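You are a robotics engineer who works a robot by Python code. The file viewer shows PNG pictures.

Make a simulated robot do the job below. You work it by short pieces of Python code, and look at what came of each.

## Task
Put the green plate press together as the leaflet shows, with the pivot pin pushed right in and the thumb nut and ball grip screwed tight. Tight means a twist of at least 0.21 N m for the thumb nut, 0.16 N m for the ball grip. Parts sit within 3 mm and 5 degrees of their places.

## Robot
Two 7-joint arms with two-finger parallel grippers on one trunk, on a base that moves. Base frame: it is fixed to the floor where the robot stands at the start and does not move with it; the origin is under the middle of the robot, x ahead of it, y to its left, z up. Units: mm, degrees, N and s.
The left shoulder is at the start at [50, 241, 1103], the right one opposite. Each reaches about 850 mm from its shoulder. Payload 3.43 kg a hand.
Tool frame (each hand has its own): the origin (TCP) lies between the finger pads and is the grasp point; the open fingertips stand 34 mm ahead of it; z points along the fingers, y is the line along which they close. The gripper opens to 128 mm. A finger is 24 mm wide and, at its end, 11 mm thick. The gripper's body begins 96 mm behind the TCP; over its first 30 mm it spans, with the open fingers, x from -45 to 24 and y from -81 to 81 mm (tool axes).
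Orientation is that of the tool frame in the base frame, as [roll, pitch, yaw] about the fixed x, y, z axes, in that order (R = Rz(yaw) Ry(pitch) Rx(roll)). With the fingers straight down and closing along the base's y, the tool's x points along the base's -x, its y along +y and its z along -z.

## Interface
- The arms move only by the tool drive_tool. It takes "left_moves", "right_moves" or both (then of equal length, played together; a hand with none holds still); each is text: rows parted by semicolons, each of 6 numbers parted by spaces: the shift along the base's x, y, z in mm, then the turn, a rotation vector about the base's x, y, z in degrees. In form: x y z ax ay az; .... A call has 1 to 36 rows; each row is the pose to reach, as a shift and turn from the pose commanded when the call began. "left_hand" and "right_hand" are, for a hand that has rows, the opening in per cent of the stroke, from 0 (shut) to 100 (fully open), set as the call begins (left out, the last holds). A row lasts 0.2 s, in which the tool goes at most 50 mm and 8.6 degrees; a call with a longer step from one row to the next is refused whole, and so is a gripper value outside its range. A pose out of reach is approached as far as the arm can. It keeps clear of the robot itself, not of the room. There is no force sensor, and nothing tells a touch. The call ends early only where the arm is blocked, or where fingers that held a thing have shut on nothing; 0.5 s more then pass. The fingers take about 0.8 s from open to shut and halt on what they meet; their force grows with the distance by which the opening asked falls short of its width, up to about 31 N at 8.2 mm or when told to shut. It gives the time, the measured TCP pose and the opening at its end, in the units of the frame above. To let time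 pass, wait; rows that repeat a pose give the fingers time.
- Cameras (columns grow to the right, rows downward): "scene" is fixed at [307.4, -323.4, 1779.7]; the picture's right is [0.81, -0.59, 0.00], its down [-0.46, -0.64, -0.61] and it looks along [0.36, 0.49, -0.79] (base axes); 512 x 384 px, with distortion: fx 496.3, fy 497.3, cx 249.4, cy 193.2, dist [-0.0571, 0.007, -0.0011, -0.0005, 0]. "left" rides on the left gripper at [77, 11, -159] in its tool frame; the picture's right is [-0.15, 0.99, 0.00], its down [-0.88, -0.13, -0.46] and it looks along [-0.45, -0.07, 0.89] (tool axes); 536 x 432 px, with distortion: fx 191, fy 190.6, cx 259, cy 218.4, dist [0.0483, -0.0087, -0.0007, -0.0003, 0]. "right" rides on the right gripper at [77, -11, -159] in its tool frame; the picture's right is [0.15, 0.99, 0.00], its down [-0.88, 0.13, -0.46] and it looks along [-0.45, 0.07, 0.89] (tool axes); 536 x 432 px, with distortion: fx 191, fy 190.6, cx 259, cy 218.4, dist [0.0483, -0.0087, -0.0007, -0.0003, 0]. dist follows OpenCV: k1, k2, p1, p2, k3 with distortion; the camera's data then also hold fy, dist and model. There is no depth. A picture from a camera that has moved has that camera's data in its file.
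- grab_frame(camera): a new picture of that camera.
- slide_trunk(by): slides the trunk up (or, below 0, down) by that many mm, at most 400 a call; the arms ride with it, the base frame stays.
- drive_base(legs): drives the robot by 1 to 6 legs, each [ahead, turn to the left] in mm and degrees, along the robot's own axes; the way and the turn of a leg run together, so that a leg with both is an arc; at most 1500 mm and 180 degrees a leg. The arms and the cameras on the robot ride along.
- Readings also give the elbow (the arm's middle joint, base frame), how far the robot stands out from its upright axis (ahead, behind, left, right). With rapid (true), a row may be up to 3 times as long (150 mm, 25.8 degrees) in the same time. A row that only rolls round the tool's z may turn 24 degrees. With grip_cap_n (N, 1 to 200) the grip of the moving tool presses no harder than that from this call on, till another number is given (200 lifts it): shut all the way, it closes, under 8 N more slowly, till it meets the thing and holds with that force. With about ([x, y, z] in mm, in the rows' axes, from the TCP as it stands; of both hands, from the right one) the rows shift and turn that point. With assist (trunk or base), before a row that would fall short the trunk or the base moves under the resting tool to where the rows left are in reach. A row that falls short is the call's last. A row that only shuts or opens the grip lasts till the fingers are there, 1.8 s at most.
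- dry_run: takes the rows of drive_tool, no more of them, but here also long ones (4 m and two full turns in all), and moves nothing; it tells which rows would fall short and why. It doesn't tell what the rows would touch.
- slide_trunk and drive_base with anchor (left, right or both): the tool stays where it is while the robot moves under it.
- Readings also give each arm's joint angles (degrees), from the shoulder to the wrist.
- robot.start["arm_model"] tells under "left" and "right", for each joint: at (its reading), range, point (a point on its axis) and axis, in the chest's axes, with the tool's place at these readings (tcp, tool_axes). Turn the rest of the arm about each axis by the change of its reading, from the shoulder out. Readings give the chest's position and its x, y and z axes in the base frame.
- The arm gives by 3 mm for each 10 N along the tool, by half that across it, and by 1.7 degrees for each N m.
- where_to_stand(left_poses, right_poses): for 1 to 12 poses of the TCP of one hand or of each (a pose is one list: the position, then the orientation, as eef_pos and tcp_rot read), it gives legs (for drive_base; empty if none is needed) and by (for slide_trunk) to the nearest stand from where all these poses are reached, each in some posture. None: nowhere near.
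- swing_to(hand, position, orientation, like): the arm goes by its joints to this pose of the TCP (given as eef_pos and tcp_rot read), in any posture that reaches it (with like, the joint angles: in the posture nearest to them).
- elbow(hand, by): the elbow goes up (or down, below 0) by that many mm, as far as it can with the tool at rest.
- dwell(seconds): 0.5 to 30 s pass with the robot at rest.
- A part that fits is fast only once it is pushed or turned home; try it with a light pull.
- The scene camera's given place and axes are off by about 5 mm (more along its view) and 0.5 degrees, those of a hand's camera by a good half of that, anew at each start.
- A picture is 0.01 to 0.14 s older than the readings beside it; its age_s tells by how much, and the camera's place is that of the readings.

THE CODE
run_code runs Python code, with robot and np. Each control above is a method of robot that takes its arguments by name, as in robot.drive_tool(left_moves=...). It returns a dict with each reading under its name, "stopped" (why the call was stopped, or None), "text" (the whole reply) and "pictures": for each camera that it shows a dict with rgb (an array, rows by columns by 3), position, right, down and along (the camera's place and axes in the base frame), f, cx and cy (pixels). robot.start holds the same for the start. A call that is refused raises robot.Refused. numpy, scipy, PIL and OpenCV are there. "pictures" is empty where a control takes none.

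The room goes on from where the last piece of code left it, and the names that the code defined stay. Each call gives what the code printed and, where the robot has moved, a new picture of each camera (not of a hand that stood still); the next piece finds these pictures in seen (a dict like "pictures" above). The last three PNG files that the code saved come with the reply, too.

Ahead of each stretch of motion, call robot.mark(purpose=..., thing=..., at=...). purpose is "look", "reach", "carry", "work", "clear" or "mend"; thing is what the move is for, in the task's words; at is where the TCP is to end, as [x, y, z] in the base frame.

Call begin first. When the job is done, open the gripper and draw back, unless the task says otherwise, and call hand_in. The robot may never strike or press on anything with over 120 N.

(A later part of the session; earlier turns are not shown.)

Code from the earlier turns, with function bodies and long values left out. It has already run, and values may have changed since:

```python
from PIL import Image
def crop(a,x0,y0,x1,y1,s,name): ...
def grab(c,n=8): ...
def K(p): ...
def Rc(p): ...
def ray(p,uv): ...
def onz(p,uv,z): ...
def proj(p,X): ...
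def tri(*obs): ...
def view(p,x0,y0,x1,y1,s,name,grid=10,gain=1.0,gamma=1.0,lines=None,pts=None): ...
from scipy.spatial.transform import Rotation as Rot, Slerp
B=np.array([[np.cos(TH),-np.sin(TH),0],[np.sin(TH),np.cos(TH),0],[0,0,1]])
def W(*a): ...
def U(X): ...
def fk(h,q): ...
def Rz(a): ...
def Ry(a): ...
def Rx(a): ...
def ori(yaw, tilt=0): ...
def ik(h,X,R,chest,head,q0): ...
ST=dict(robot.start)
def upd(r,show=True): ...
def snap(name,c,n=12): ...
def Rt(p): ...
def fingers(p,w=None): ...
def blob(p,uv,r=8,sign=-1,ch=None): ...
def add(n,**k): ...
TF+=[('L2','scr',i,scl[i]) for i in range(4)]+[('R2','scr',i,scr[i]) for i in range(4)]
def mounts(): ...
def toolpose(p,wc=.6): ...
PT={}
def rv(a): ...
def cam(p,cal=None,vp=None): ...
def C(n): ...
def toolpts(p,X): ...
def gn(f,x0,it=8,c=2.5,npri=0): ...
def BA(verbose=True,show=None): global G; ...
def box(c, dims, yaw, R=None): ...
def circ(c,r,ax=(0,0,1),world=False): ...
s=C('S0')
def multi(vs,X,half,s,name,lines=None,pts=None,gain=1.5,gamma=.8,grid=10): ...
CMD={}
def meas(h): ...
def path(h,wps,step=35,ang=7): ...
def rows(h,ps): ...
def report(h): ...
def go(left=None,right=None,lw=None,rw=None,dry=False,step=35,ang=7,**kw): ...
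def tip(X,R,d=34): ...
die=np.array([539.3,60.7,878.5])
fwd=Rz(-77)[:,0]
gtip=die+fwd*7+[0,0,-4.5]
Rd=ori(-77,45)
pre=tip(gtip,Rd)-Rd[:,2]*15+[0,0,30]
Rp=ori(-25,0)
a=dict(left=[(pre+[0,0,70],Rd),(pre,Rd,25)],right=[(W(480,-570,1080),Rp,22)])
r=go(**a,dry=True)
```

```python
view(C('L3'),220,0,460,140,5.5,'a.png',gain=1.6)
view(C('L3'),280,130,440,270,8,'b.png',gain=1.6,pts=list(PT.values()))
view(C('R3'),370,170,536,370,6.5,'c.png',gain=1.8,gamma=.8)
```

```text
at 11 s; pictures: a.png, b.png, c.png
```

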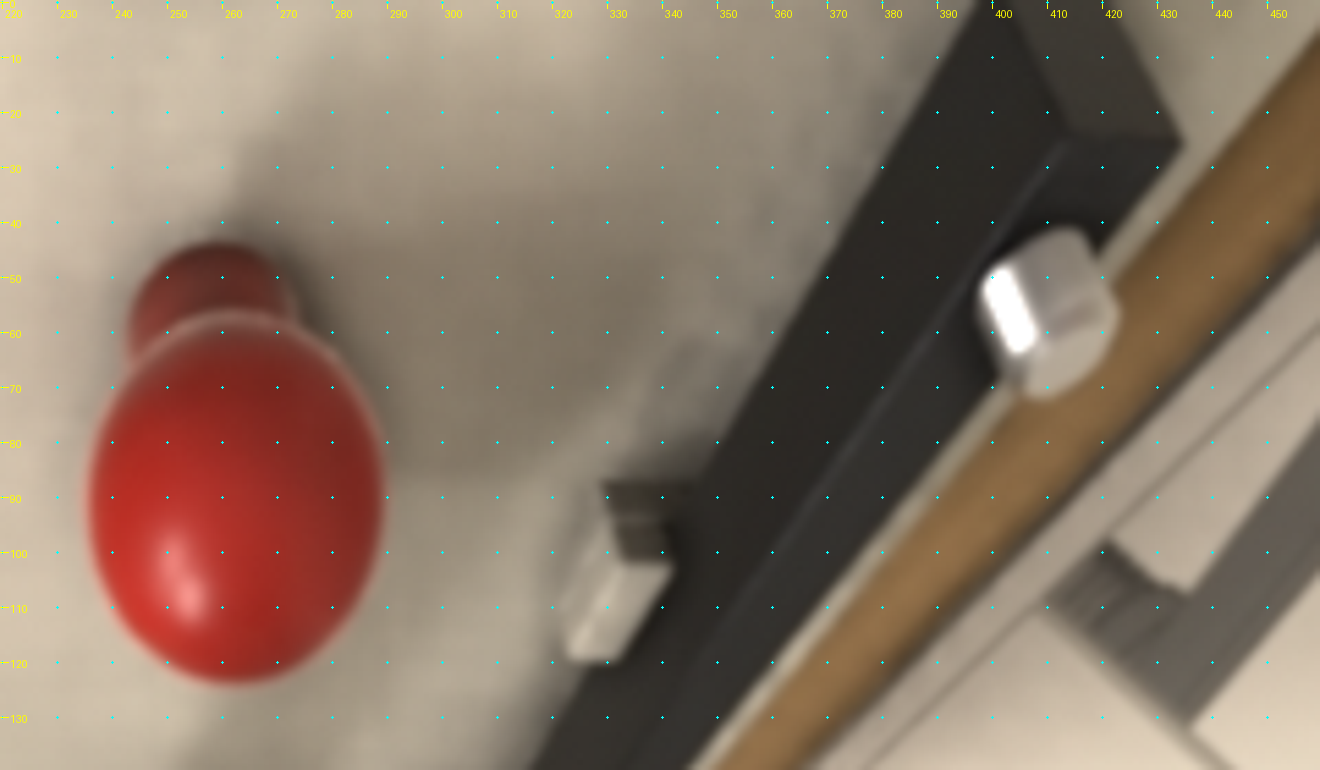

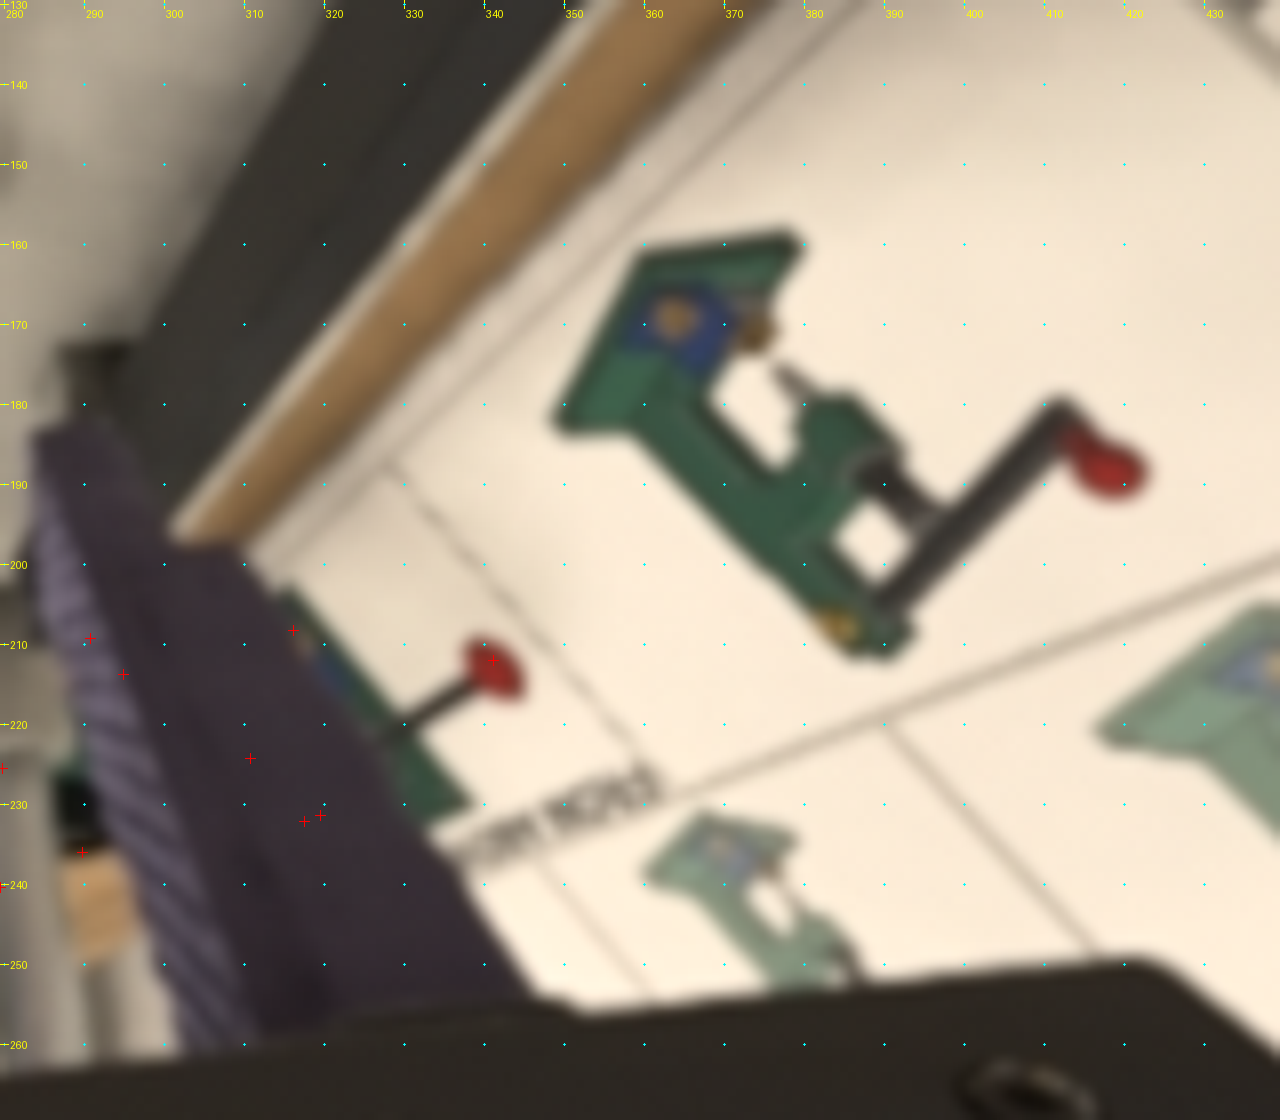

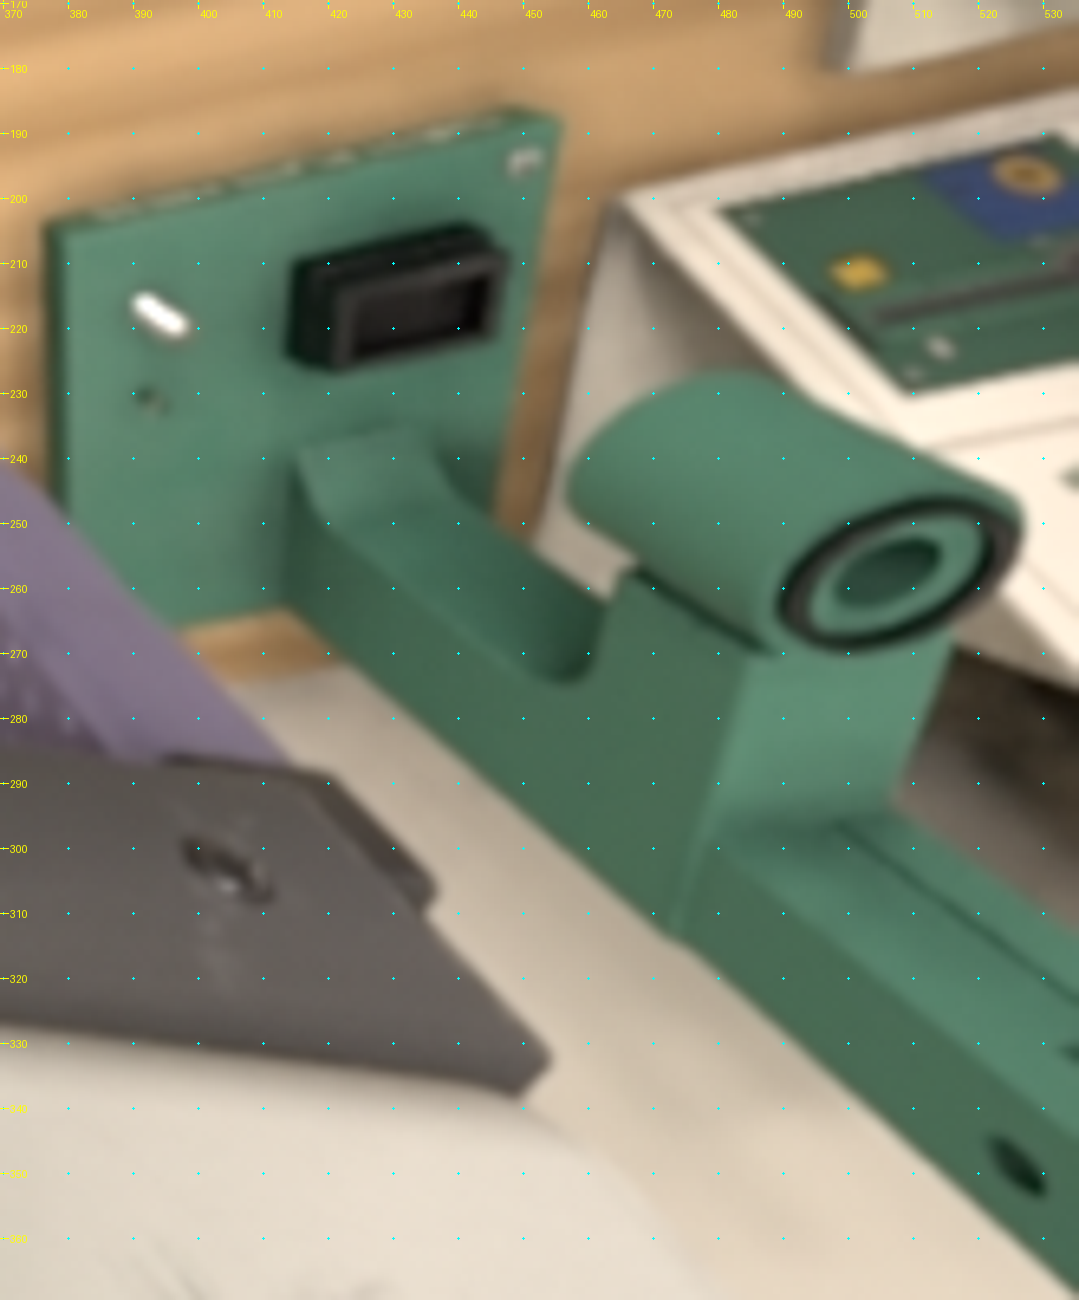

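```python
def sphere_px(p,edge):
    D=np.array([ray(p,e)[1] for e in edge]);n=np.linalg.lstsq(D,np.ones(len(D)),rcond=None)[0];a=np.arccos(1/np.linalg.norm(n));n/=np.linalg.norm(n)
    return tuple(proj(p,p['position']+200*n)[0]),a
uv,a_=sphere_px(C('L3'),[(235.6,91),(289.8,90),(262.5,55.6),(262,124.2)]);print(uv,a_)
add('ball',L3=uv);add('die',L3=(252.6,172.1));add('fbig',L3=(245.6,186.6));add('fsmall',L3=(221.8,187.2));add('fc1',L3=(214,180.7));add('fc2',L3=(258,180));add('lf_knob',L3=(341.3,213.1))
add('ring',R3=(507.6,257.9));add('screwFL',R3=(450.3,194.2));add('lf_pin',R3=(501.5,211.4));add('lf_nut',R3=(527.5,196.5));add('trayBR',R3=(500.5,180.7));add('leafBR',R3=(464,199.3));add('doweltop',R3=(394.5,232.3))
add('hole',S0=(335.8,236.8),L1=(308.3,105.9),R1=(490.4,192.7),R2=(265.5,254),R3=(505.9,257.5))
add('nest',S0=(327.3,269),R1=(438,176.7),R3=(433.5,218.3))
add('lstud',L3=(414,62.5),L0=(285,206.8),L2=(313.3,171.3))
TF+=[('L3','tip',(1,-1),(226.5,191.6)),('L3','tip',(1,1),(283.3,183.5))]
BA()
print('ball r',np.sin(a_)*np.linalg.norm(PT['ball']-C('L3')['position']))
die=U(PT['die'])
multi(['L3','S0','L2','R2'],die-[0,0,10],24,12,'a.png',lines=box(die,(34,20,22),13),gain=1.3)
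```

```text
(np.float64(262.6143157727033), np.float64(92.96386996940738)) 0.11737186408909189
L0 rms 0.26 [('fc2', [-0.2, 0.8])] [ 0.2  -0.04  0.1   0.   -0.04  0.01]
L1 rms 0.17 [] [ 0.15 -0.14  0.07  0.    0.    0.02]
L2 rms 0.18 [] [-0.23  0.22  0.11 -0.04  0.02  0.  ]
L3 rms 0.09 [] [-0.3  -0.16 -0.25  0.   -0.   -0.01]
R0 rms 0.22 [] [ 0.11 -0.02 -0.1   0.03 -0.01  0.01]
R1 rms 0.23 [('leafBR', [0.7, -0.3])] [ 0.02 -0.03  0.02 -0.03  0.02  0.01]
R2 rms 0.25 [] [ 0.    0.04 -0.11 -0.01  0.02  0.01]
R3 rms 0.16 [] [ 0.03  0.15  0.17 -0.03 -0.02  0.01]
S0 rms 0.17 [] 
L2 scr 3 [-0.22 -0.75]
scene [ 1.27 -0.5  -0.58 -0.22  0.14  0.03] [2.92 2.05 1.99 0.16 0.14 0.07]
left [-4.06  0.5   8.63 -0.49  0.25 -0.14] [0.45 0.26 0.86 0.08 0.08 0.07]
right [ 1.7  -1.29  2.4  -0.14 -0.07  0.  ] [0.49 0.23 0.87 0.08 0.06 0.06]
[  11.48   33.14    0.56   23.36 -104.35   28.94   52.82]
nut [526.5 208.6 875. ] [0.7 0.9 1.7]
ball [535.5 156.6 886.3] [0.5 0.6 0.8]
pintop [606.9 239.8 925.5] [0.8 1.1 1.7]
trayFL [487.2 266.  856.2] [0.7 1.  1.8]
trayBL [647.8 265.3 857.2] [1.1 1.4 2.5]
trayFR [ 485.5 -133.9  856.3] [0.5 0.6 1.2]
trayBR [ 644.7 -135.6  858.4] [0.6 0.8 1.3]
die [539.2  60.3 881.5] [0.5 0.6 0.7]
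fbig [536.8  -4.2 865.7] [0.5 0.7 0.8]
fsmall [503.   -4.  865.3] [0.5 0.7 0.8]
fc1 [493.8  13.5 864.3] [0.5 0.6 0.8]
fc2 [552.5  13.8 865.1] [0.6 0.7 0.8]
screwFL [ 640.9 -226.8  866.9] [0.6 0.7 1.1]
screwBR [ 796.6 -342.9  866.5] [1.5 1.  2.3]
ring [ 674.9 -265.2 1009.8] [0.6 0.6 1. ]
baseBR [ 810.3 -355.2  861.7] [1.6 0.9 2.3]
leafBR [ 671.5 -186.6  851.8] [0.7 0.9 1.4]
leafTR [ 821.1 -187.8 1115.3] [2.7 2.9 3.9]
lf_knob [699.8 -43.8 901.5] [0.7 0.7 0.9]
lf_nut [684.1 -95.8 872.3] [0.7 0.9 1.2]
lf_pin [ 692.3 -151.6  888.7] [0.7 0.9 1.3]
forkLBo [ 793.5 -246.4 1092.4] [3.5 2.7 5.6]
forkRBo [ 796.  -285.3 1088.8] [3.4 1.9 5.2]
forkRBi [ 795.8 -272.4 1089.1] [3.6 2.3 5.6]
forkLBi [ 796.7 -258.1 1088.4] [3.7 2.6 5.8]
forkLFo [ 748.1 -248.2 1101.9] [1.8 1.6 3.7]
forkRFo [ 751.9 -285.2 1094.3] [2.  1.2 3.7]
studtop [ 662.1 -331.5  886.4] [1.1 0.8 2.7]
doweltop [ 697.3 -331.2  874.7] [0.8 0.8 1.5]
hole [ 675.1 -265.3 1008.1] [0.6 0.6 1. ]
nest [ 677.  -264.7  883.5] [1.  1.2 1.7]
lstud [605.6 185.1 899.6] [0.9 0.6 0.9]
ball r 16.511921742387628
at 11 s; pictures: a.png
```

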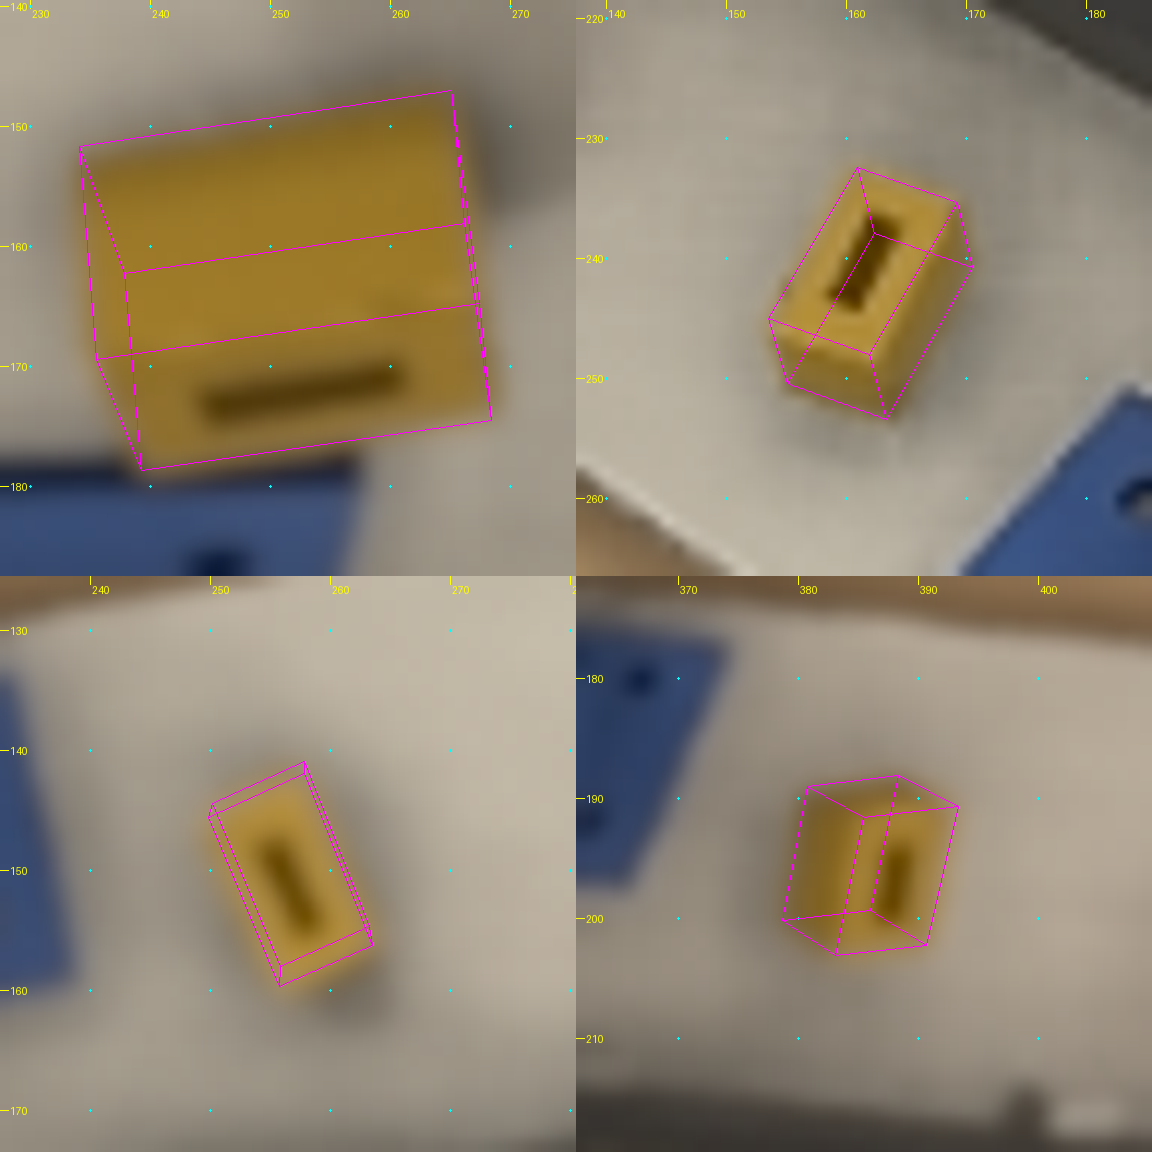

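```python
def off(v,h='left'):
    c=C(v);e=c['tcp']-CMD[h][0];r=Rot.from_matrix(c['Rt']@CMD[h][1].T).as_rotvec(degrees=True);print(v,'true-cmd',U(e),U(r));return e
e=off('L3')
gtip=die+fwd*7.5+[0,0,-4.5]
X=tip(gtip,Rd,33.2)-e
go(left=[(X+[0,0,8],Rd,20),(X,Rd,8)])
snap('L4','left');off('L4')
go(left=[(X,Rd)],lw=0)
snap('L5','left');off('L5')
multi(['L4','L5'],die-[0,0,5],34,10,'a.png',lines=box(die,(34,20,22),13),gain=1.3)
```

```text
L3 true-cmd [ 1.31 -0.41 -0.74] [-0.08 -0.06  0.08]
left at [534.9  77.  901.3] err [0.6 0.7 0.1] rot err [-0.03  0.14 -0.04] w 55.7 q [-11.6, 58.9, 29.5, 112.3, 107.0, -93.7, -58.6] elbow [221. 257. 949.] chest [243.0, -181.4, 1102.6] t 11.5
 None ["left joints allow a turn about the tool's z of: [110.0, -240.0]"]
L4 true-cmd [ 0.96  0.02 -0.92] [0.   0.06 0.01]
left at [534.9  77.1 901.5] err [0.6 0.8 0.3] rot err [-0.02  0.07 -0.07] w 35.0 q [-11.6, 58.9, 29.5, 112.4, 107.0, -93.7, -58.6] elbow [221. 257. 949.] chest [243.0, -181.5, 1102.6] t 12.4
 None ["left joints allow a turn about the tool's z of: [110.0, -240.0]"]
L5 true-cmd [ 1.02  0.08 -0.76] [ 0.01 -0.    0.02]
at 12 s; pictures: scene, left, a.png
```

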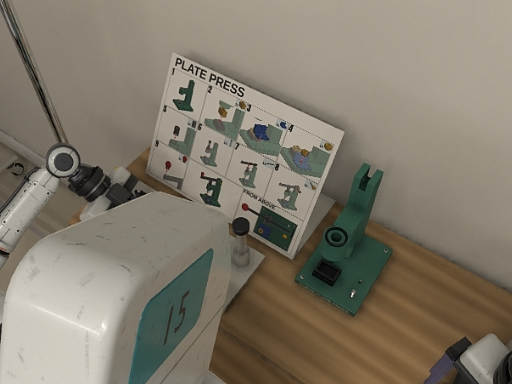

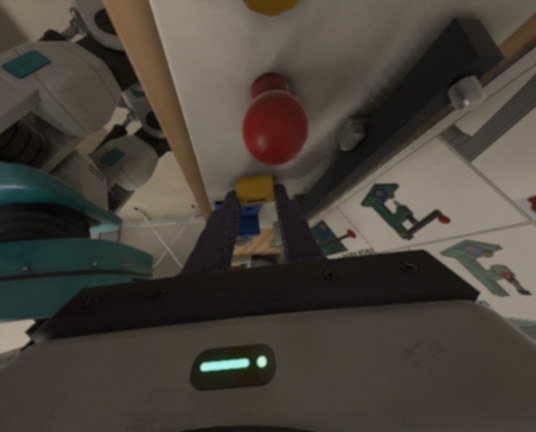

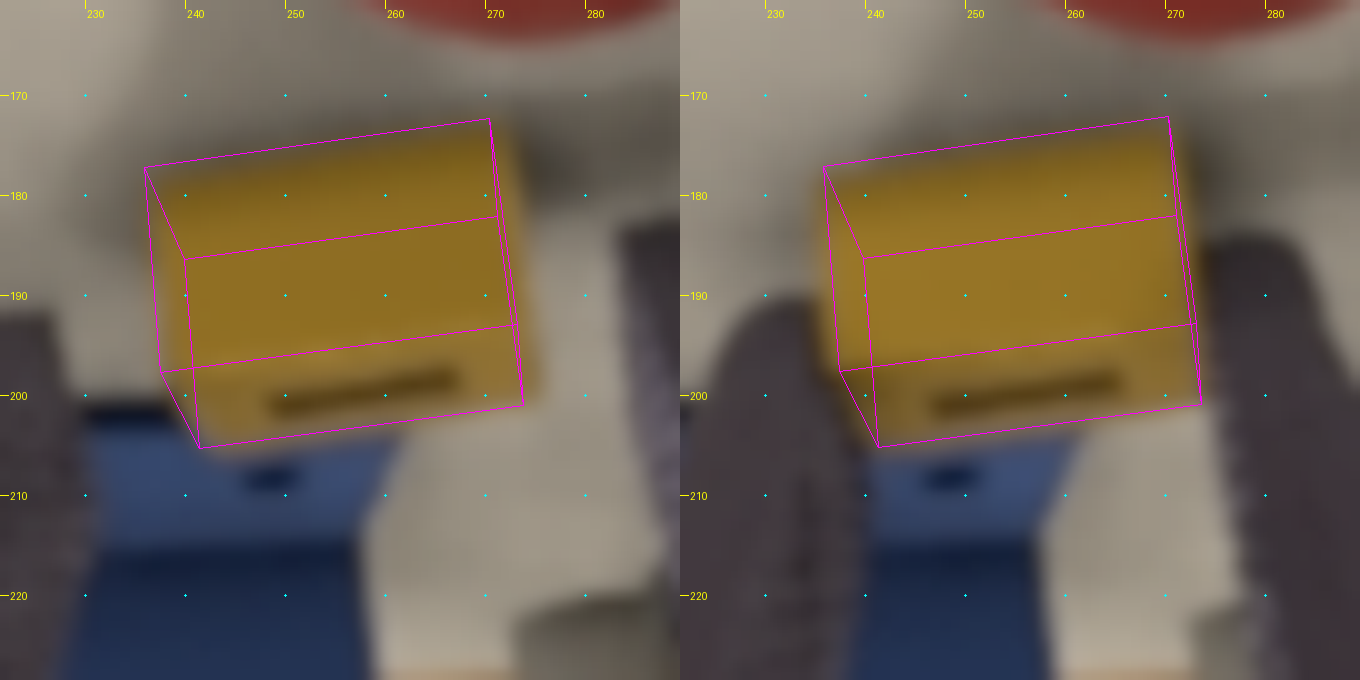

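```python
c=C('L5')
dt=c['Rt'].T@(W(die)-c['tcp']);print(dt)
o,d=ray(c,(256.1,200));P_=o+d*((W(die)-o)@d);print(c['Rt'].T@(P_-c['tcp']))
dieT=c['Rt'].T@(P_-c['tcp'])
robot.mark(purpose='carry',thing='yellow die',at=tip((682.5,-265,894),ori(0,45)).round(1).tolist())
go(left=[(CMD['left'][0]+[0,0,25],Rd,25),(tip((535,40,960),ori(-70,45)),ori(-70,45))])
upd(robot.elbow(hand='left',by=130),False);report('left')
Rn=ori(0,45)
go(left=[(tip((540,-120,960),ori(-25,45)),ori(-25,45)),(tip((590,-240,935),Rn),Rn),(tip((640,-265,915),Rn),Rn)],dry=True);
```

```text
[ 1.72  0.16 25.08]
[ 1.2  -0.18 24.85]
left at [527.5  62.7 984.3] err [0.7 0.1 0.3] rot err [ 0.02  0.23 -0.11] w 35.0 q [-8.0, 63.8, 37.9, 119.6, 112.8, -94.7, -40.0] elbow [231. 269. 976.] chest [243.1, -181.4, 1102.6] t 13.5
 None ["left joints allow a turn about the tool's z of: [130.0, -220.0]"]
left at [526.5  62.3 984.1] err [-0.3 -0.3  0.1] rot err [ 0.02  0.23 -0.11] w 35.0 q [-61.8, 76.6, 76.1, 119.5, 125.8, -75.9, -50.7] elbow [ 188.  294. 1076.] chest [243.0, -181.4, 1102.4] t 15.4
14 rows: left hand would fall short: row 4, 5, 6, 7, 8, 9, 10, 11, 12, 13, 14 (row 4: joint 4 at its end (1 is at the shoulder); short by 15.0 mm and 4.0 degrees; another posture of the arm reaches the last pose; with assist the robot looks for a place from which the rows are in reach)
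at 15 s; pictures: scene, left
```

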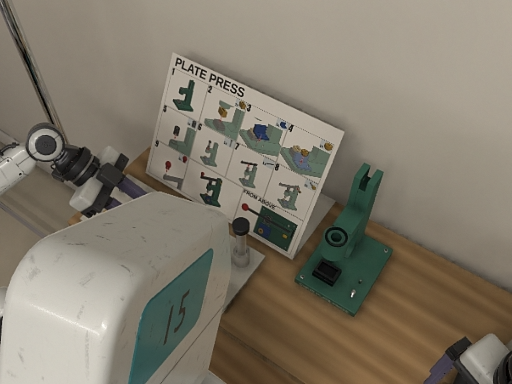

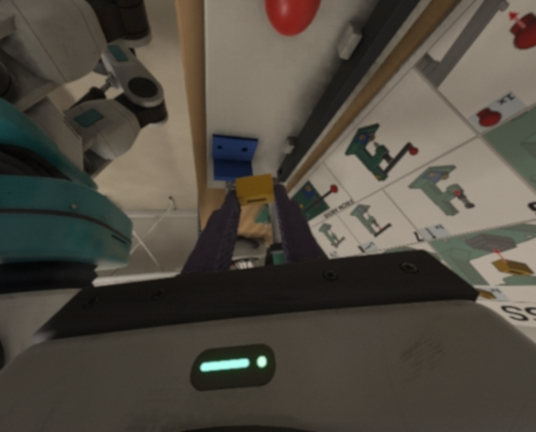

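```python
snap('L6','left')
def chest(): return np.array(ST['chest position']),np.degrees(np.arctan2(ST['chest axes'][0][1],ST['chest axes'][0][0]))
def fkw(h,q):
    ch,hd=chest();x,r,pts=fk(h,q);return Rz(hd)@x+ch,Rz(hd)@r,[Rz(hd)@p+ch for p in pts]
def simswing(h,q1,n=8):
    q0=np.array(ST[h+'_joint angles'])
    for t in np.linspace(0,1,n+1):
        x,r,pts=fkw(h,q0+(q1-q0)*t);print('tip',U(x+34*r[:,2]).round(0),'z',U(r[:,2]),'wrist',U(pts[5]).round(0),'elbow',U(pts[3]).round(0),'cam',U(x+r@[90,11,-165]).round(0))
for tp,yw in [((570,-230,1000),-20),((600,-250,960),-8)]:
    q,e,el=ik('left',tip(tp,ori(yw,45)),ori(yw,45),*chest(),np.array([100,35,-85,120,65,-95,70.]));print(q.round(0),e);simswing('left',q)
```

```text
[104.  30. -78. 141.  67. -95.  92.] 0.0020738911641774087
tip [537.  39. 960.] z [ 0.24 -0.66 -0.71] wrist [ 472.  218. 1151.] elbow [ 192.  294. 1073.] cam [ 478.  235. 1037.]
tip [534.  36. 938.] z [ 0.27 -0.66 -0.7 ] wrist [ 463.  215. 1128.] elbow [ 188.  286. 1030.] cam [ 447.  222. 1014.]
tip [541.   5. 924.] z [ 0.26 -0.68 -0.68] wrist [ 470.  190. 1108.] elbow [209. 273. 984.] cam [438. 184. 997.]
tip [551. -49. 924.] z [ 0.23 -0.71 -0.66] wrist [ 488.  143. 1103.] elbow [255. 255. 949.] cam [444. 128. 997.]
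tip [ 558. -112.  937.] z [ 0.2  -0.71 -0.68] wrist [ 503.   79. 1119.] elbow [320. 232. 936.] cam [ 452.   61. 1017.]
tip [ 556. -173.  956.] z [ 0.2  -0.66 -0.72] wrist [ 501.    6. 1151.] elbow [390. 205. 954.] cam [ 448.   -7. 1049.]
tip [ 550. -217.  972.] z [ 0.28 -0.56 -0.78] wrist [ 475.  -66. 1183.] elbow [ 453.  175. 1005.] cam [ 428.  -70. 1078.]
tip [ 552. -237.  983.] z [ 0.44 -0.41 -0.8 ] wrist [ 432. -126. 1198.] elbow [ 493.  145. 1081.] cam [ 400. -119. 1088.]
tip [ 570. -230. 1000.] z [ 0.66 -0.24 -0.71] wrist [ 391. -165. 1191.] elbow [ 500.  115. 1173.] cam [ 382. -150. 1077.]
[ 100.   18.  -87.  132.   58. -101.  104.] 0.0019447147407703487
tip [537.  39. 960.] z [ 0.24 -0.66 -0.71] wrist [ 472.  218. 1151.] elbow [ 192.  294. 1073.] cam [ 478.  235. 1037.]
tip [532.  46. 924.] z [ 0.26 -0.66 -0.71] wrist [ 462.  224. 1116.] elbow [ 182.  284. 1025.] cam [ 440.  229. 1003.]
tip [538.  16. 896.] z [ 0.24 -0.69 -0.69] wrist [ 473.  201. 1081.] elbow [201. 267. 971.] cam [430. 189. 975.]
tip [550. -46. 883.] z [ 0.18 -0.72 -0.67] wrist [ 501.  148. 1065.] elbow [251. 242. 927.] cam [442. 124. 969.]
tip [ 559. -121.  890.] z [ 0.12 -0.71 -0.7 ] wrist [ 527.   70. 1078.] elbow [322. 211. 910.] cam [458.  46. 989.]
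tip [ 560. -191.  906.] z [ 0.1  -0.63 -0.77] wrist [ 532.  -21. 1114.] elbow [400. 174. 926.] cam [ 460.  -38. 1025.]
tip [ 558. -241.  921.] z [ 0.2  -0.49 -0.85] wrist [ 505. -110. 1151.] elbow [469. 135. 979.] cam [ 440. -115. 1056.]
tip [ 568. -261.  934.] z [ 0.41 -0.3  -0.86] wrist [ 456. -181. 1166.] elbow [ 514.   94. 1060.] cam [ 411. -177. 1060.]
tip [ 600. -250.  960.] z [ 0.7  -0.1  -0.71] wrist [ 411. -223. 1151.] elbow [ 524.   55. 1156.] cam [ 399. -211. 1037.]
at 15 s; pictures: none, as the robot has not moved
```

```python
w1=[(tip((545,-200,985),ori(-62,45)),ori(-62,45))]
w2=[(tip((585,-265,950),ori(-25,45)),ori(-25,45)),(tip((640,-265,918),Rn),Rn)]
r=go(left=w1+w2,dry=True)
if 'every row' in r['text']:
    go(left=w1)
    snap('L7','left');snap('R7','right');snap('S7','scene')
```

```text
17 rows: every row is in reach
left at [ 534.  -179.2 1011.2] err [ 0.2 -0.4  2.2] rot err [-0.17 -0.33 -0.09] w 35.0 q [-44.8, 117.6, 60.1, 140.8, 97.8, -38.6, 18.6] elbow [ 353.  251. 1209.] chest [242.9, -181.2, 1102.3] t 17.3
 None ["left joints allow a turn about the tool's z of: [190.0, -210.0]"]
at 17 s; pictures: scene, left
```

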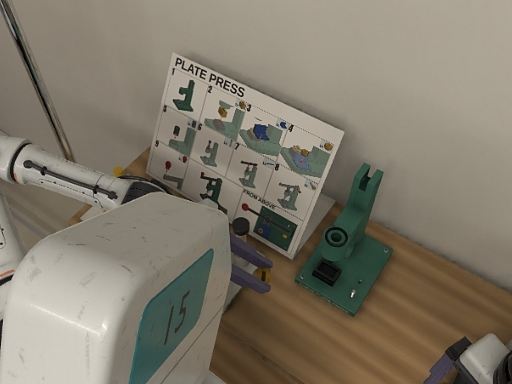

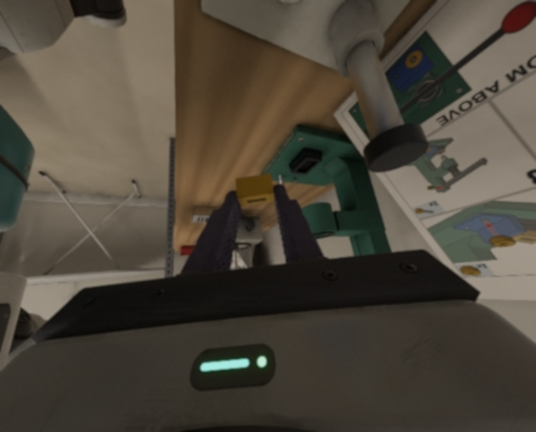

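```python
r=go(left=w2+[(tip((683,-265,910),Rn),Rn),(tip((683,-265,890),Rn),Rn)],dry=True)
if 'every row' in r['text']:
    go(left=w2[:1]+[(tip((645,-265,920),Rn),Rn,20)])
    snap('L8','left');snap('R8','right');snap('S8','scene');off('L8')
    def diebox(c): return box(U(c['tcp']+c['Rt']@dieT),(20,35.5,21),0,R=c['Rt']@Rn.T@B)
    c=C('L8')
    view(c,190,130,330,260,9,'a.png',gain=2.2,gamma=.6)
    multi(['L8','R8'],(660,-265,895),45,8,'b.png',lines=diebox(c)+box((675,-265.2,885),(33,48,21),0),gain=2,gamma=.6)
```

```text
13 rows: left hand would fall short: row 6, 7, 8, 9, 10, 11, 12, 13 (row 6: joint 1, 2 at its end (1 is at the shoulder); short by 14.0 mm and 6.0 degrees; another posture of the arm reaches the last pose; with assist the robot looks for a place from which the rows are in reach)
at 17 s; pictures: scene
```

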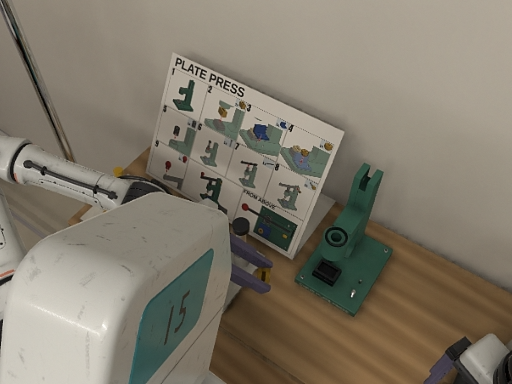

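```python
def handcloud(w):
    P=[]
    for s in(-1,1):
        for z in np.arange(33,-90,-8.):
            hw=11.5+(33-z)/120*4;t=11 if z>-5 else 18
            P+=[(x,s*(w/2+y),z) for x in(-hw,0,hw) for y in(0,t)]
    P+=[(x,y,z) for x in(-24,0,24) for y in np.linspace(-76,76,17) for z in(-96,-112,-128,-145)]
    P+=[(-46,y,z) for y in(-25,0,25) for z in(-118,-135,-155)]
    P+=[(x,y,z) for x in(55,75,95) for y in(-4,11,26) for z in(-148,-180)]
    P+=[(42*np.cos(t),42*np.sin(t),z) for t in np.arange(0,6.2,.5) for z in(-160,-190,-220,-250,-275)]
    return np.array(P,float)
OB=dict(bench=('b',(465,-1300,0),(865,290,858)),wall=('b',(862,-2000,0),(900,2000,3000)),fence=('b',(492,-38,850),(556,16,898)),spring=('c',(534,-78),17,850,900),ram=('c',(609,-97),16,850,995),
  lever=('b',(588,-60,850),(622,196,900)),ball=('c',(535.5,156.6),17,850,903),nut=('c',(526.5,208.6),15,850,877),pin=('c',(607,240),12,850,927),post=('c',(580,378),15,0,1800),
  base=('b',(628,-357,850),(812,-214,866)),head=('c',(675,-265),24,962,1011),neck=('b',(675,-285,962),(755,-246,1008)),col=('b',(750,-285,850),(797,-246,1094)))
def clear(P,skip=()):
    P=P@B;out={}
    for n,o in OB.items():
        if n in skip: continue
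        if o[0]=='b': d=np.maximum(np.array(o[1])-P,P-np.array(o[2]))
        else: d=np.c_[np.hypot(P[:,0]-o[1][0],P[:,1]-o[1][1])-o[2],np.maximum(o[3]-P[:,2],P[:,2]-o[4])]
        out[n]=(np.linalg.norm(np.maximum(d,0),axis=1)+np.minimum(d.max(1),0)).min()
    nrm=np.array([-263,0,150.]);nrm/=np.linalg.norm(nrm);d=np.c_[(P-[671,0,852])@nrm,np.maximum(-188-P[:,1],P[:,1]-236),P[:,2]-1116]
    out['leaflet']=(np.linalg.norm(np.maximum(d,0),axis=1)+np.minimum(d.max(1),0)).min()
    return out
def worst(ds,k=3):
    m={n:min(d[n] for d in ds) for n in ds[0]};return [(n,round(float(m[n]),1)) for n in sorted(m,key=m.get)[:k]]
def chk(wps,w,skip=(),extra=None,h='left'):
    Hc=handcloud(w) if extra is None else np.vstack([handcloud(w),extra])
    print('clearance',worst([clear(X+Hc@R.T,skip) for X,R in path(h,[x[:2] for x in wps],6,3)],4))
def swingclear(q1,Hc):
    q0=np.array(ST['left_joint angles']);ds=[];tp=[]
    for t in np.linspace(0,1,21):
        x,r,pts=fkw('left',q0+(q1-q0)*t);ds.append(clear(x+Hc@r.T));tp.append(x)
        ds.append({n:d-50 for n,d in clear(np.linspace(pts[3],pts[5],8)).items()})
    tp=np.array(tp);return worst(ds),np.linalg.norm(np.diff(tp,axis=0),axis=1).sum().round(),(tp[:,2].min()-min(tp[0,2],tp[-1,2])).round()
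Hc=np.vstack([handcloud(35),dieT+np.array([(a,b,c) for a in(-10,10) for b in(-18,18) for c in(0,-22)])@B.T@Rn])
for tp,yw in [((570,-250,1000),-30),((600,-265,980),-10),((600,-265,1020),0),((560,-300,1000),-30),((610,-265,950),0)]:
  for j1 in (60,85,110):
    q,e,el=ik('left',tip(tp,ori(yw,45)),ori(yw,45),*chest(),np.array([j1,30,-j1*.85,120,65,-95,70.]));print(tp,yw,q.round(0),round(e),U(el).round(),swingclear(q,Hc))
```

```text
(570, -250, 1000) -30 [  81.   26.  -59.  140.   59. -104.   72.] 0 [ 514.   97. 1068.] ([('ram', -13.7), ('lever', 37.3), ('fence', 57.9)], np.float64(417.0), np.float64(-27.0))
(570, -250, 1000) -30 [ 92.  31. -68. 140.  64. -95.  77.] 0 [ 507.  119. 1118.] ([('ram', -12.9), ('lever', 56.9), ('head', 67.7)], np.float64(386.0), np.float64(-9.0))
(570, -250, 1000) -30 [107.  34. -82. 140.  68. -83.  82.] 0 [ 487.  134. 1182.] ([('ram', -11.4), ('head', 67.7), ('lever', 79.3)], np.float64(361.0), np.float64(0.0))
(600, -265, 980) -10 [  87.   14.  -73.  130.   52. -113.   93.] 0 [ 533.   32. 1094.] ([('ram', -14.3), ('lever', 3.1), ('head', 39.0)], np.float64(504.0), np.float64(-57.0))
(600, -265, 980) -10 [  96.   16.  -79.  130.   57. -106.   98.] 0 [ 529.   43. 1137.] ([('ram', -14.7), ('lever', 21.3), ('head', 42.5)], np.float64(471.0), np.float64(-39.0))
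(600, -265, 980) -10 [107.  17. -88. 130.  64. -96. 104.] 0 [ 516.   49. 1193.] ([('ram', -13.4), ('head', 42.6), ('lever', 48.8)], np.float64(443.0), np.float64(-13.0))
(600, -265, 1020) 0 [ 103.   10.  -77.  122.   65. -113.  106.] 0 [ 527.    9. 1174.] ([('ram', -12.7), ('head', 36.3), ('lever', 38.5)], np.float64(502.0), np.float64(-25.0))
(600, -265, 1020) 0 [ 106.   10.  -79.  122.   68. -110.  107.] 0 [ 523.   12. 1189.] ([('ram', -12.5), ('head', 36.3), ('lever', 46.4)], np.float64(491.0), np.float64(-18.0))
(600, -265, 1020) 0 [ 116.   11.  -87.  122.   74. -101.  110.] 0 [ 504.   19. 1236.] ([('ram', -9.5), ('head', 43.1), ('neck', 61.8)], np.float64(470.0), np.float64(0.0))
(560, -300, 1000) -30 [  85.   15.  -65.  135.   56. -106.   77.] 0 [ 531.   40. 1083.] ([('ram', -13.3), ('lever', 32.4), ('ball', 47.1)], np.float64(488.0), np.float64(-33.0))
(560, -300, 1000) -30 [ 94.  19. -72. 135.  61. -98.  83.] 0 [ 527.   59. 1131.] ([('ram', -12.8), ('lever', 53.6), ('head', 55.8)], np.float64(457.0), np.float64(-12.0))
(560, -300, 1000) -30 [107.  22. -82. 135.  66. -86.  88.] 0 [ 511.   73. 1192.] ([('ram', -10.6), ('head', 56.0), ('neck', 72.6)], np.float64(434.0), np.float64(0.0))
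(610, -265, 950) 0 [  91.   10.  -82.  124.   51. -113.  105.] 0 [ 536.   10. 1108.] ([('ram', -15.3), ('lever', -14.0), ('bench', 14.4)], np.float64(529.0), np.float64(-52.0))
(610, -265, 950) 0 [  94.   10.  -85.  124.   54. -110.  108.] 0 [ 534.   12. 1127.] ([('ram', -15.8), ('lever', -6.0), ('bench', 24.2)], np.float64(513.0), np.float64(-42.0))
(610, -265, 950) 0 [ 105.   10.  -93.  124.   61. -101.  114.] 0 [ 525.   13. 1181.] ([('ram', -14.2), ('lever', 20.2), ('head', 36.3)], np.float64(488.0), np.float64(-15.0))
at 17 s; pictures: none, as the robot has not moved
```

```python
def swingclear2(q0,q1,Hc):
    ds=[];tp=[]
    for t in np.linspace(0,1,15):
        x,r,pts=fkw('left',q0+(q1-q0)*t);ds.append(clear(x+Hc@r.T));tp.append(x)
        ds.append({n:d-50 for n,d in clear(np.linspace(pts[3],pts[5],8)).items()})
    tp=np.array(tp);return worst(ds),float(np.linalg.norm(np.diff(tp,axis=0),axis=1).sum().round()),float((tp[:,2].min()-min(tp[0,2],tp[-1,2])).round())
qc=np.array(ST['left_joint angles'])
starts={'now':qc}
for tp,yw in [((545,-260,1010),-55),((550,-230,1050),-60),((550,-280,1030),-60)]:
    q,e,el=ik('left',tip(tp,ori(yw,45)),ori(yw,45),*chest(),qc);starts[(tp,yw)]=q;print(tp,q.round(),e)
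ends={}
for tp,yw in [((545,-260,1020),-45),((570,-265,1030),-25),((550,-300,1030),-35),((580,-300,1020),-15),((520,-300,1000),-40)]:
    q,e,el=ik('left',tip(tp,ori(yw,45)),ori(yw,45),*chest(),np.array([130,40,-110,130,75,-75,70.]));ends[(tp,yw)]=q;print(tp,q.round(),round(e),U(el).round())
for a in starts:
    for b in ends: print(a,b,swingclear2(starts[a],ends[b],Hc))
```

```text
(545, -260, 1010) [-42. 135.  67. 140.  87. -39.  51.] 0.003650559769543549
(550, -230, 1050) [-38. 126.  67. 135. 109. -43.  23.] 0.0005517697869615304
(550, -280, 1030) [-42. 138.  68. 134.  98. -37.  38.] 0.0019837135293191226
(545, -260, 1020) [127.  42. -97. 141.  80. -57.  67.] 0 [ 428.  173. 1248.]
(570, -265, 1030) [131.  28. -96. 135.  79. -71.  92.] 0 [ 446.  105. 1287.]
(550, -300, 1030) [129.  26. -94. 135.  78. -66.  86.] 0 [ 453.   98. 1283.]
(580, -300, 1020) [130.  13. -97. 126.  79. -78. 105.] 0 [ 463.   29. 1299.]
(520, -300, 1000) [126.  26. -95. 142.  72. -65.  89.] 0 [ 463.   99. 1269.]
now ((545, -260, 1020), -45) ([('ram', -0.3), ('head', 84.4), ('spring', 96.4)], 379.0, 0.0)
now ((570, -265, 1030), -25) ([('ram', 1.4), ('head', 70.9), ('neck', 91.6)], 432.0, 0.0)
now ((550, -300, 1030), -35) ([('ram', 3.9), ('head', 84.5), ('spring', 98.7)], 463.0, 0.0)
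now ((580, -300, 1020), -15) ([('ram', 4.0), ('head', 59.7), ('neck', 80.8)], 515.0, 0.0)
now ((520, -300, 1000), -40) ([('ram', 0.2), ('head', 89.8), ('spring', 95.8)], 457.0, 0.0)
((545, -260, 1010), -55) ((545, -260, 1020), -45) ([('ram', 41.1), ('head', 79.9), ('neck', 93.5)], 522.0, 0.0)
((545, -260, 1010), -55) ((570, -265, 1030), -25) ([('ram', 48.1), ('head', 70.9), ('neck', 91.6)], 577.0, 0.0)
((545, -260, 1010), -55) ((550, -300, 1030), -35) ([('ram', 50.4), ('head', 79.9), ('neck', 93.7)], 605.0, 0.0)
((545, -260, 1010), -55) ((580, -300, 1020), -15) ([('ram', 53.5), ('head', 59.7), ('neck', 83.1)], 664.0, 0.0)
((545, -260, 1010), -55) ((520, -300, 1000), -40) ([('ram', 43.9), ('head', 79.9), ('neck', 94.6)], 598.0, 0.0)
((550, -230, 1050), -60) ((545, -260, 1020), -45) ([('ram', 64.0), ('head', 84.4), ('neck', 106.7)], 444.0, 0.0)
((550, -230, 1050), -60) ((570, -265, 1030), -25) ([('ram', 65.2), ('head', 70.9), ('neck', 91.6)], 492.0, 0.0)
((550, -230, 1050), -60) ((550, -300, 1030), -35) ([('ram', 67.1), ('head', 84.5), ('neck', 107.1)], 521.0, 0.0)
((550, -230, 1050), -60) ((580, -300, 1020), -15) ([('head', 59.7), ('ram', 64.5), ('neck', 83.1)], 578.0, 0.0)
((550, -230, 1050), -60) ((520, -300, 1000), -40) ([('ram', 64.7), ('head', 94.6), ('neck', 111.7)], 516.0, 0.0)
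((550, -280, 1030), -60) ((545, -260, 1020), -45) ([('ram', 62.6), ('head', 69.5), ('neck', 81.2)], 555.0, 0.0)
((550, -280, 1030), -60) ((570, -265, 1030), -25) ([('ram', 68.6), ('head', 70.9), ('neck', 83.5)], 607.0, 0.0)
((550, -280, 1030), -60) ((550, -300, 1030), -35) ([('ram', 71.5), ('head', 72.4), ('neck', 82.8)], 635.0, 0.0)
((550, -280, 1030), -60) ((580, -300, 1020), -15) ([('head', 59.7), ('ram', 74.6), ('neck', 83.1)], 695.0, 0.0)
((550, -280, 1030), -60) ((520, -300, 1000), -40) ([('ram', 64.2), ('head', 72.0), ('neck', 82.8)], 629.0, 0.0)
at 17 s; pictures: none, as the robot has not moved
```

```python
def eul(R): return Rot.from_matrix(R).as_euler('xyz',degrees=True).round(2).tolist()
go(left=[(tip((548,-235,1055),ori(-60,45)),ori(-60,45))])
key=((570,-265,1030),-25);qe=ends[key];Re=ori(-25,45);Xe=tip(key[0],Re)
res=swingclear2(np.array(ST['left_joint angles']),qe,Hc);print(res)
if res[0][0][1]>50:
    try:
        r=robot.swing_to(hand='left',position=Xe.round(2).tolist(),orientation=eul(Re),like=qe.round(1).tolist());upd(r);CMD['left']=(Xe,Re);report('left')
    except robot.Refused as ex: print(ex)
```

```text
left at [ 538.5 -215.1 1080.7] err [ 2.5 -0.9  1.7] rot err [-0.02 -0.17 -0.26] w 35.0 q [-39.3, 127.3, 69.4, 133.8, 109.1, -43.3, 23.5] elbow [ 364.  220. 1256.] chest [243.1, -181.3, 1102.4] t 18.3
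 None ["left joints allow a turn about the tool's z of: [200.0, -190.0]"]
([('head', 70.7), ('ram', 71.0), ('neck', 91.5)], 509.0, 0.0)
it found no way there; nothing moved
at 18 s; pictures: scene, left
```

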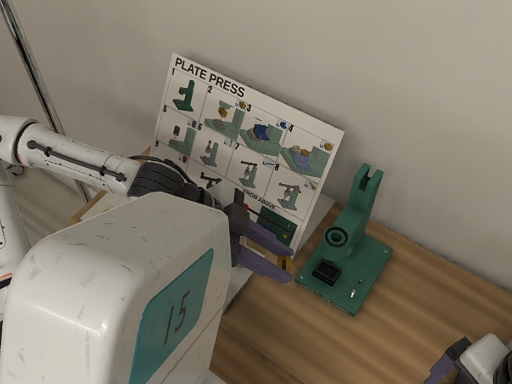

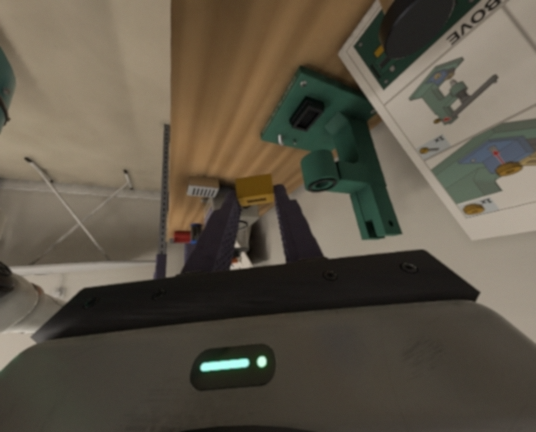

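```python
snap('L8','left');snap('S8','scene')
simswing('left',qe)
def dev(q0,q1):
    tp=np.array([fkw('left',q0+(q1-q0)*t)[0] for t in np.linspace(0,1,21)]);a,b=tp[0],tp[-1];t=np.clip((tp-a)@(b-a)/((b-a)@(b-a)),0,1);return np.linalg.norm(tp-a-np.outer(t,b-a),axis=1).max().round()
q0=np.array(ST['left_joint angles'])
cands=[]
for tp,yw in [((545,-260,1020),-45),((570,-265,1030),-25),((600,-265,1000),-10),((600,-240,1040),-30),((610,-265,980),0)]:
  for j1 in (90,115):
    q,e,el=ik('left',tip(tp,ori(yw,45)),ori(yw,45),*chest(),np.array([j1,40,-.85*j1,130,75,-75,70.]));cands.append((tp,yw,q));print(tp,yw,q.round(),round(e),U(el).round(),swingclear2(q0,q,Hc),dev(q0,q))
```

```text
tip [ 551. -236. 1055.] z [ 0.35 -0.61 -0.71] wrist [ 455.  -70. 1246.] elbow [ 368.  217. 1255.] cam [ 459.  -53. 1132.]
tip [ 607. -128. 1084.] z [ 0.58 -0.5  -0.65] wrist [ 451.    5. 1260.] elbow [ 292.  260. 1235.] cam [ 451.   13. 1145.]
tip [ 625.  -57. 1100.] z [ 0.68 -0.46 -0.57] wrist [ 441.   67. 1254.] elbow [ 250.  287. 1179.] cam [ 438.   50. 1140.]
tip [ 630.  -46. 1100.] z [ 0.7  -0.52 -0.49] wrist [ 441.   94. 1233.] elbow [ 254.  296. 1112.] cam [ 435.   50. 1127.]
tip [ 628.  -92. 1099.] z [ 0.64 -0.63 -0.44] wrist [ 455.   78. 1219.] elbow [ 302.  286. 1066.] cam [ 439.   16. 1123.]
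tip [ 609. -172. 1102.] z [ 0.53 -0.72 -0.45] wrist [ 467.   22. 1224.] elbow [ 372.  258. 1062.] cam [ 438.  -39. 1131.]
tip [ 574. -249. 1091.] z [ 0.43 -0.72 -0.54] wrist [ 457.  -55. 1238.] elbow [ 436.  215. 1108.] cam [ 421. -100. 1139.]
tip [ 551. -286. 1058.] z [ 0.46 -0.58 -0.68] wrist [ 426. -131. 1241.] elbow [ 466.  163. 1191.] cam [ 397. -148. 1131.]
tip [ 570. -265. 1030.] z [ 0.64 -0.3  -0.71] wrist [ 397. -185. 1221.] elbow [ 446.  105. 1287.] cam [ 390. -169. 1107.]
(545, -260, 1020) -45 [100.  40. -71. 141.  76. -78.  63.] 0 [ 477.  162. 1153.] ([('ram', 33.4), ('head', 81.7), ('neck', 97.9)], 450.0, 0.0) 201.0
(545, -260, 1020) -45 [117.  42. -87. 141.  79. -65.  66.] 0 [ 448.  173. 1214.] ([('ram', 61.8), ('head', 84.4), ('neck', 104.3)], 446.0, 0.0) 193.0
(570, -265, 1030) -25 [108.  26. -76. 135.  72. -91.  87.] 0 [ 501.   97. 1196.] ([('ram', 29.7), ('head', 70.4), ('neck', 86.2)], 496.0, 0.0) 219.0
(570, -265, 1030) -25 [122.  28. -89. 135.  76. -79.  91.] 0 [ 470.  105. 1254.] ([('ram', 60.2), ('head', 70.9), ('neck', 91.6)], 491.0, 0.0) 210.0
(600, -265, 1000) -10 [107.  17. -84. 129.  66. -98. 101.] 0 [ 516.   50. 1194.] ([('ram', -1.5), ('head', 39.0), ('neck', 58.7)], 547.0, -2.0) 239.0
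(600, -265, 1000) -10 [120.  18. -94. 129.  71. -87. 106.] 0 [ 491.   52. 1251.] ([('ram', 23.2), ('head', 42.6), ('neck', 63.2)], 545.0, 0.0) 226.0
(600, -240, 1040) -30 [104.  36. -73. 133.  73. -85.  71.] 0 [ 483.  146. 1173.] ([('ram', 33.9), ('head', 52.3), ('neck', 68.7)], 472.0, 0.0) 226.0
(600, -240, 1040) -30 [120.  38. -89. 133.  78. -72.  74.] 0 [ 453.  156. 1231.] ([('head', 52.3), ('ram', 59.6), ('neck', 68.7)], 456.0, 0.0) 216.0
(610, -265, 980) 0 [ 107.   11.  -89.  123.   65. -103.  111.] 0 [ 522.   17. 1193.] ([('ram', -9.4), ('head', 30.5), ('neck', 49.4)], 586.0, -7.0) 250.0
(610, -265, 980) 0 [119.  11. -97. 123.  71. -92. 115.] 0 [ 499.   14. 1248.] ([('ram', 6.7), ('head', 36.2), ('neck', 57.5)], 587.0, -2.0) 235.0
at 18 s; pictures: none, as the robot has not moved
```

```python
Re=ori(-50,45);Xe=tip((535,-245,1030),Re)
qe,e,el=ik('left',Xe,Re,*chest(),np.array([130,45,-105,135,85,-55,50.]))
res=swingclear2(q0,qe,Hc);print(qe,res,dev(q0,qe))
if res[0][0][1]>50:
    try:
        r=robot.swing_to(hand='left',position=Xe.round(2).tolist(),orientation=eul(Re),like=qe.round(1).tolist());upd(r);CMD['left']=(Xe,Re);report('left')
        go(left=[(tip((600,-265,960),ori(-15,45)),ori(-15,45)),(tip((645,-265,920),Rn),Rn),(tip((683,-265,910),Rn),Rn),(tip((683,-265,890),Rn),Rn)],dry=True)
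    except robot.Refused as ex: print(ex)
```

```text
[131.36  48.72 -99.38 141.98  88.3  -52.13  55.4 ] ([('ram', 69.8), ('head', 93.4), ('neck', 112.4)], 432.0, 0.0) 184.0
it found no way there; nothing moved
at 18 s; pictures: scene
```

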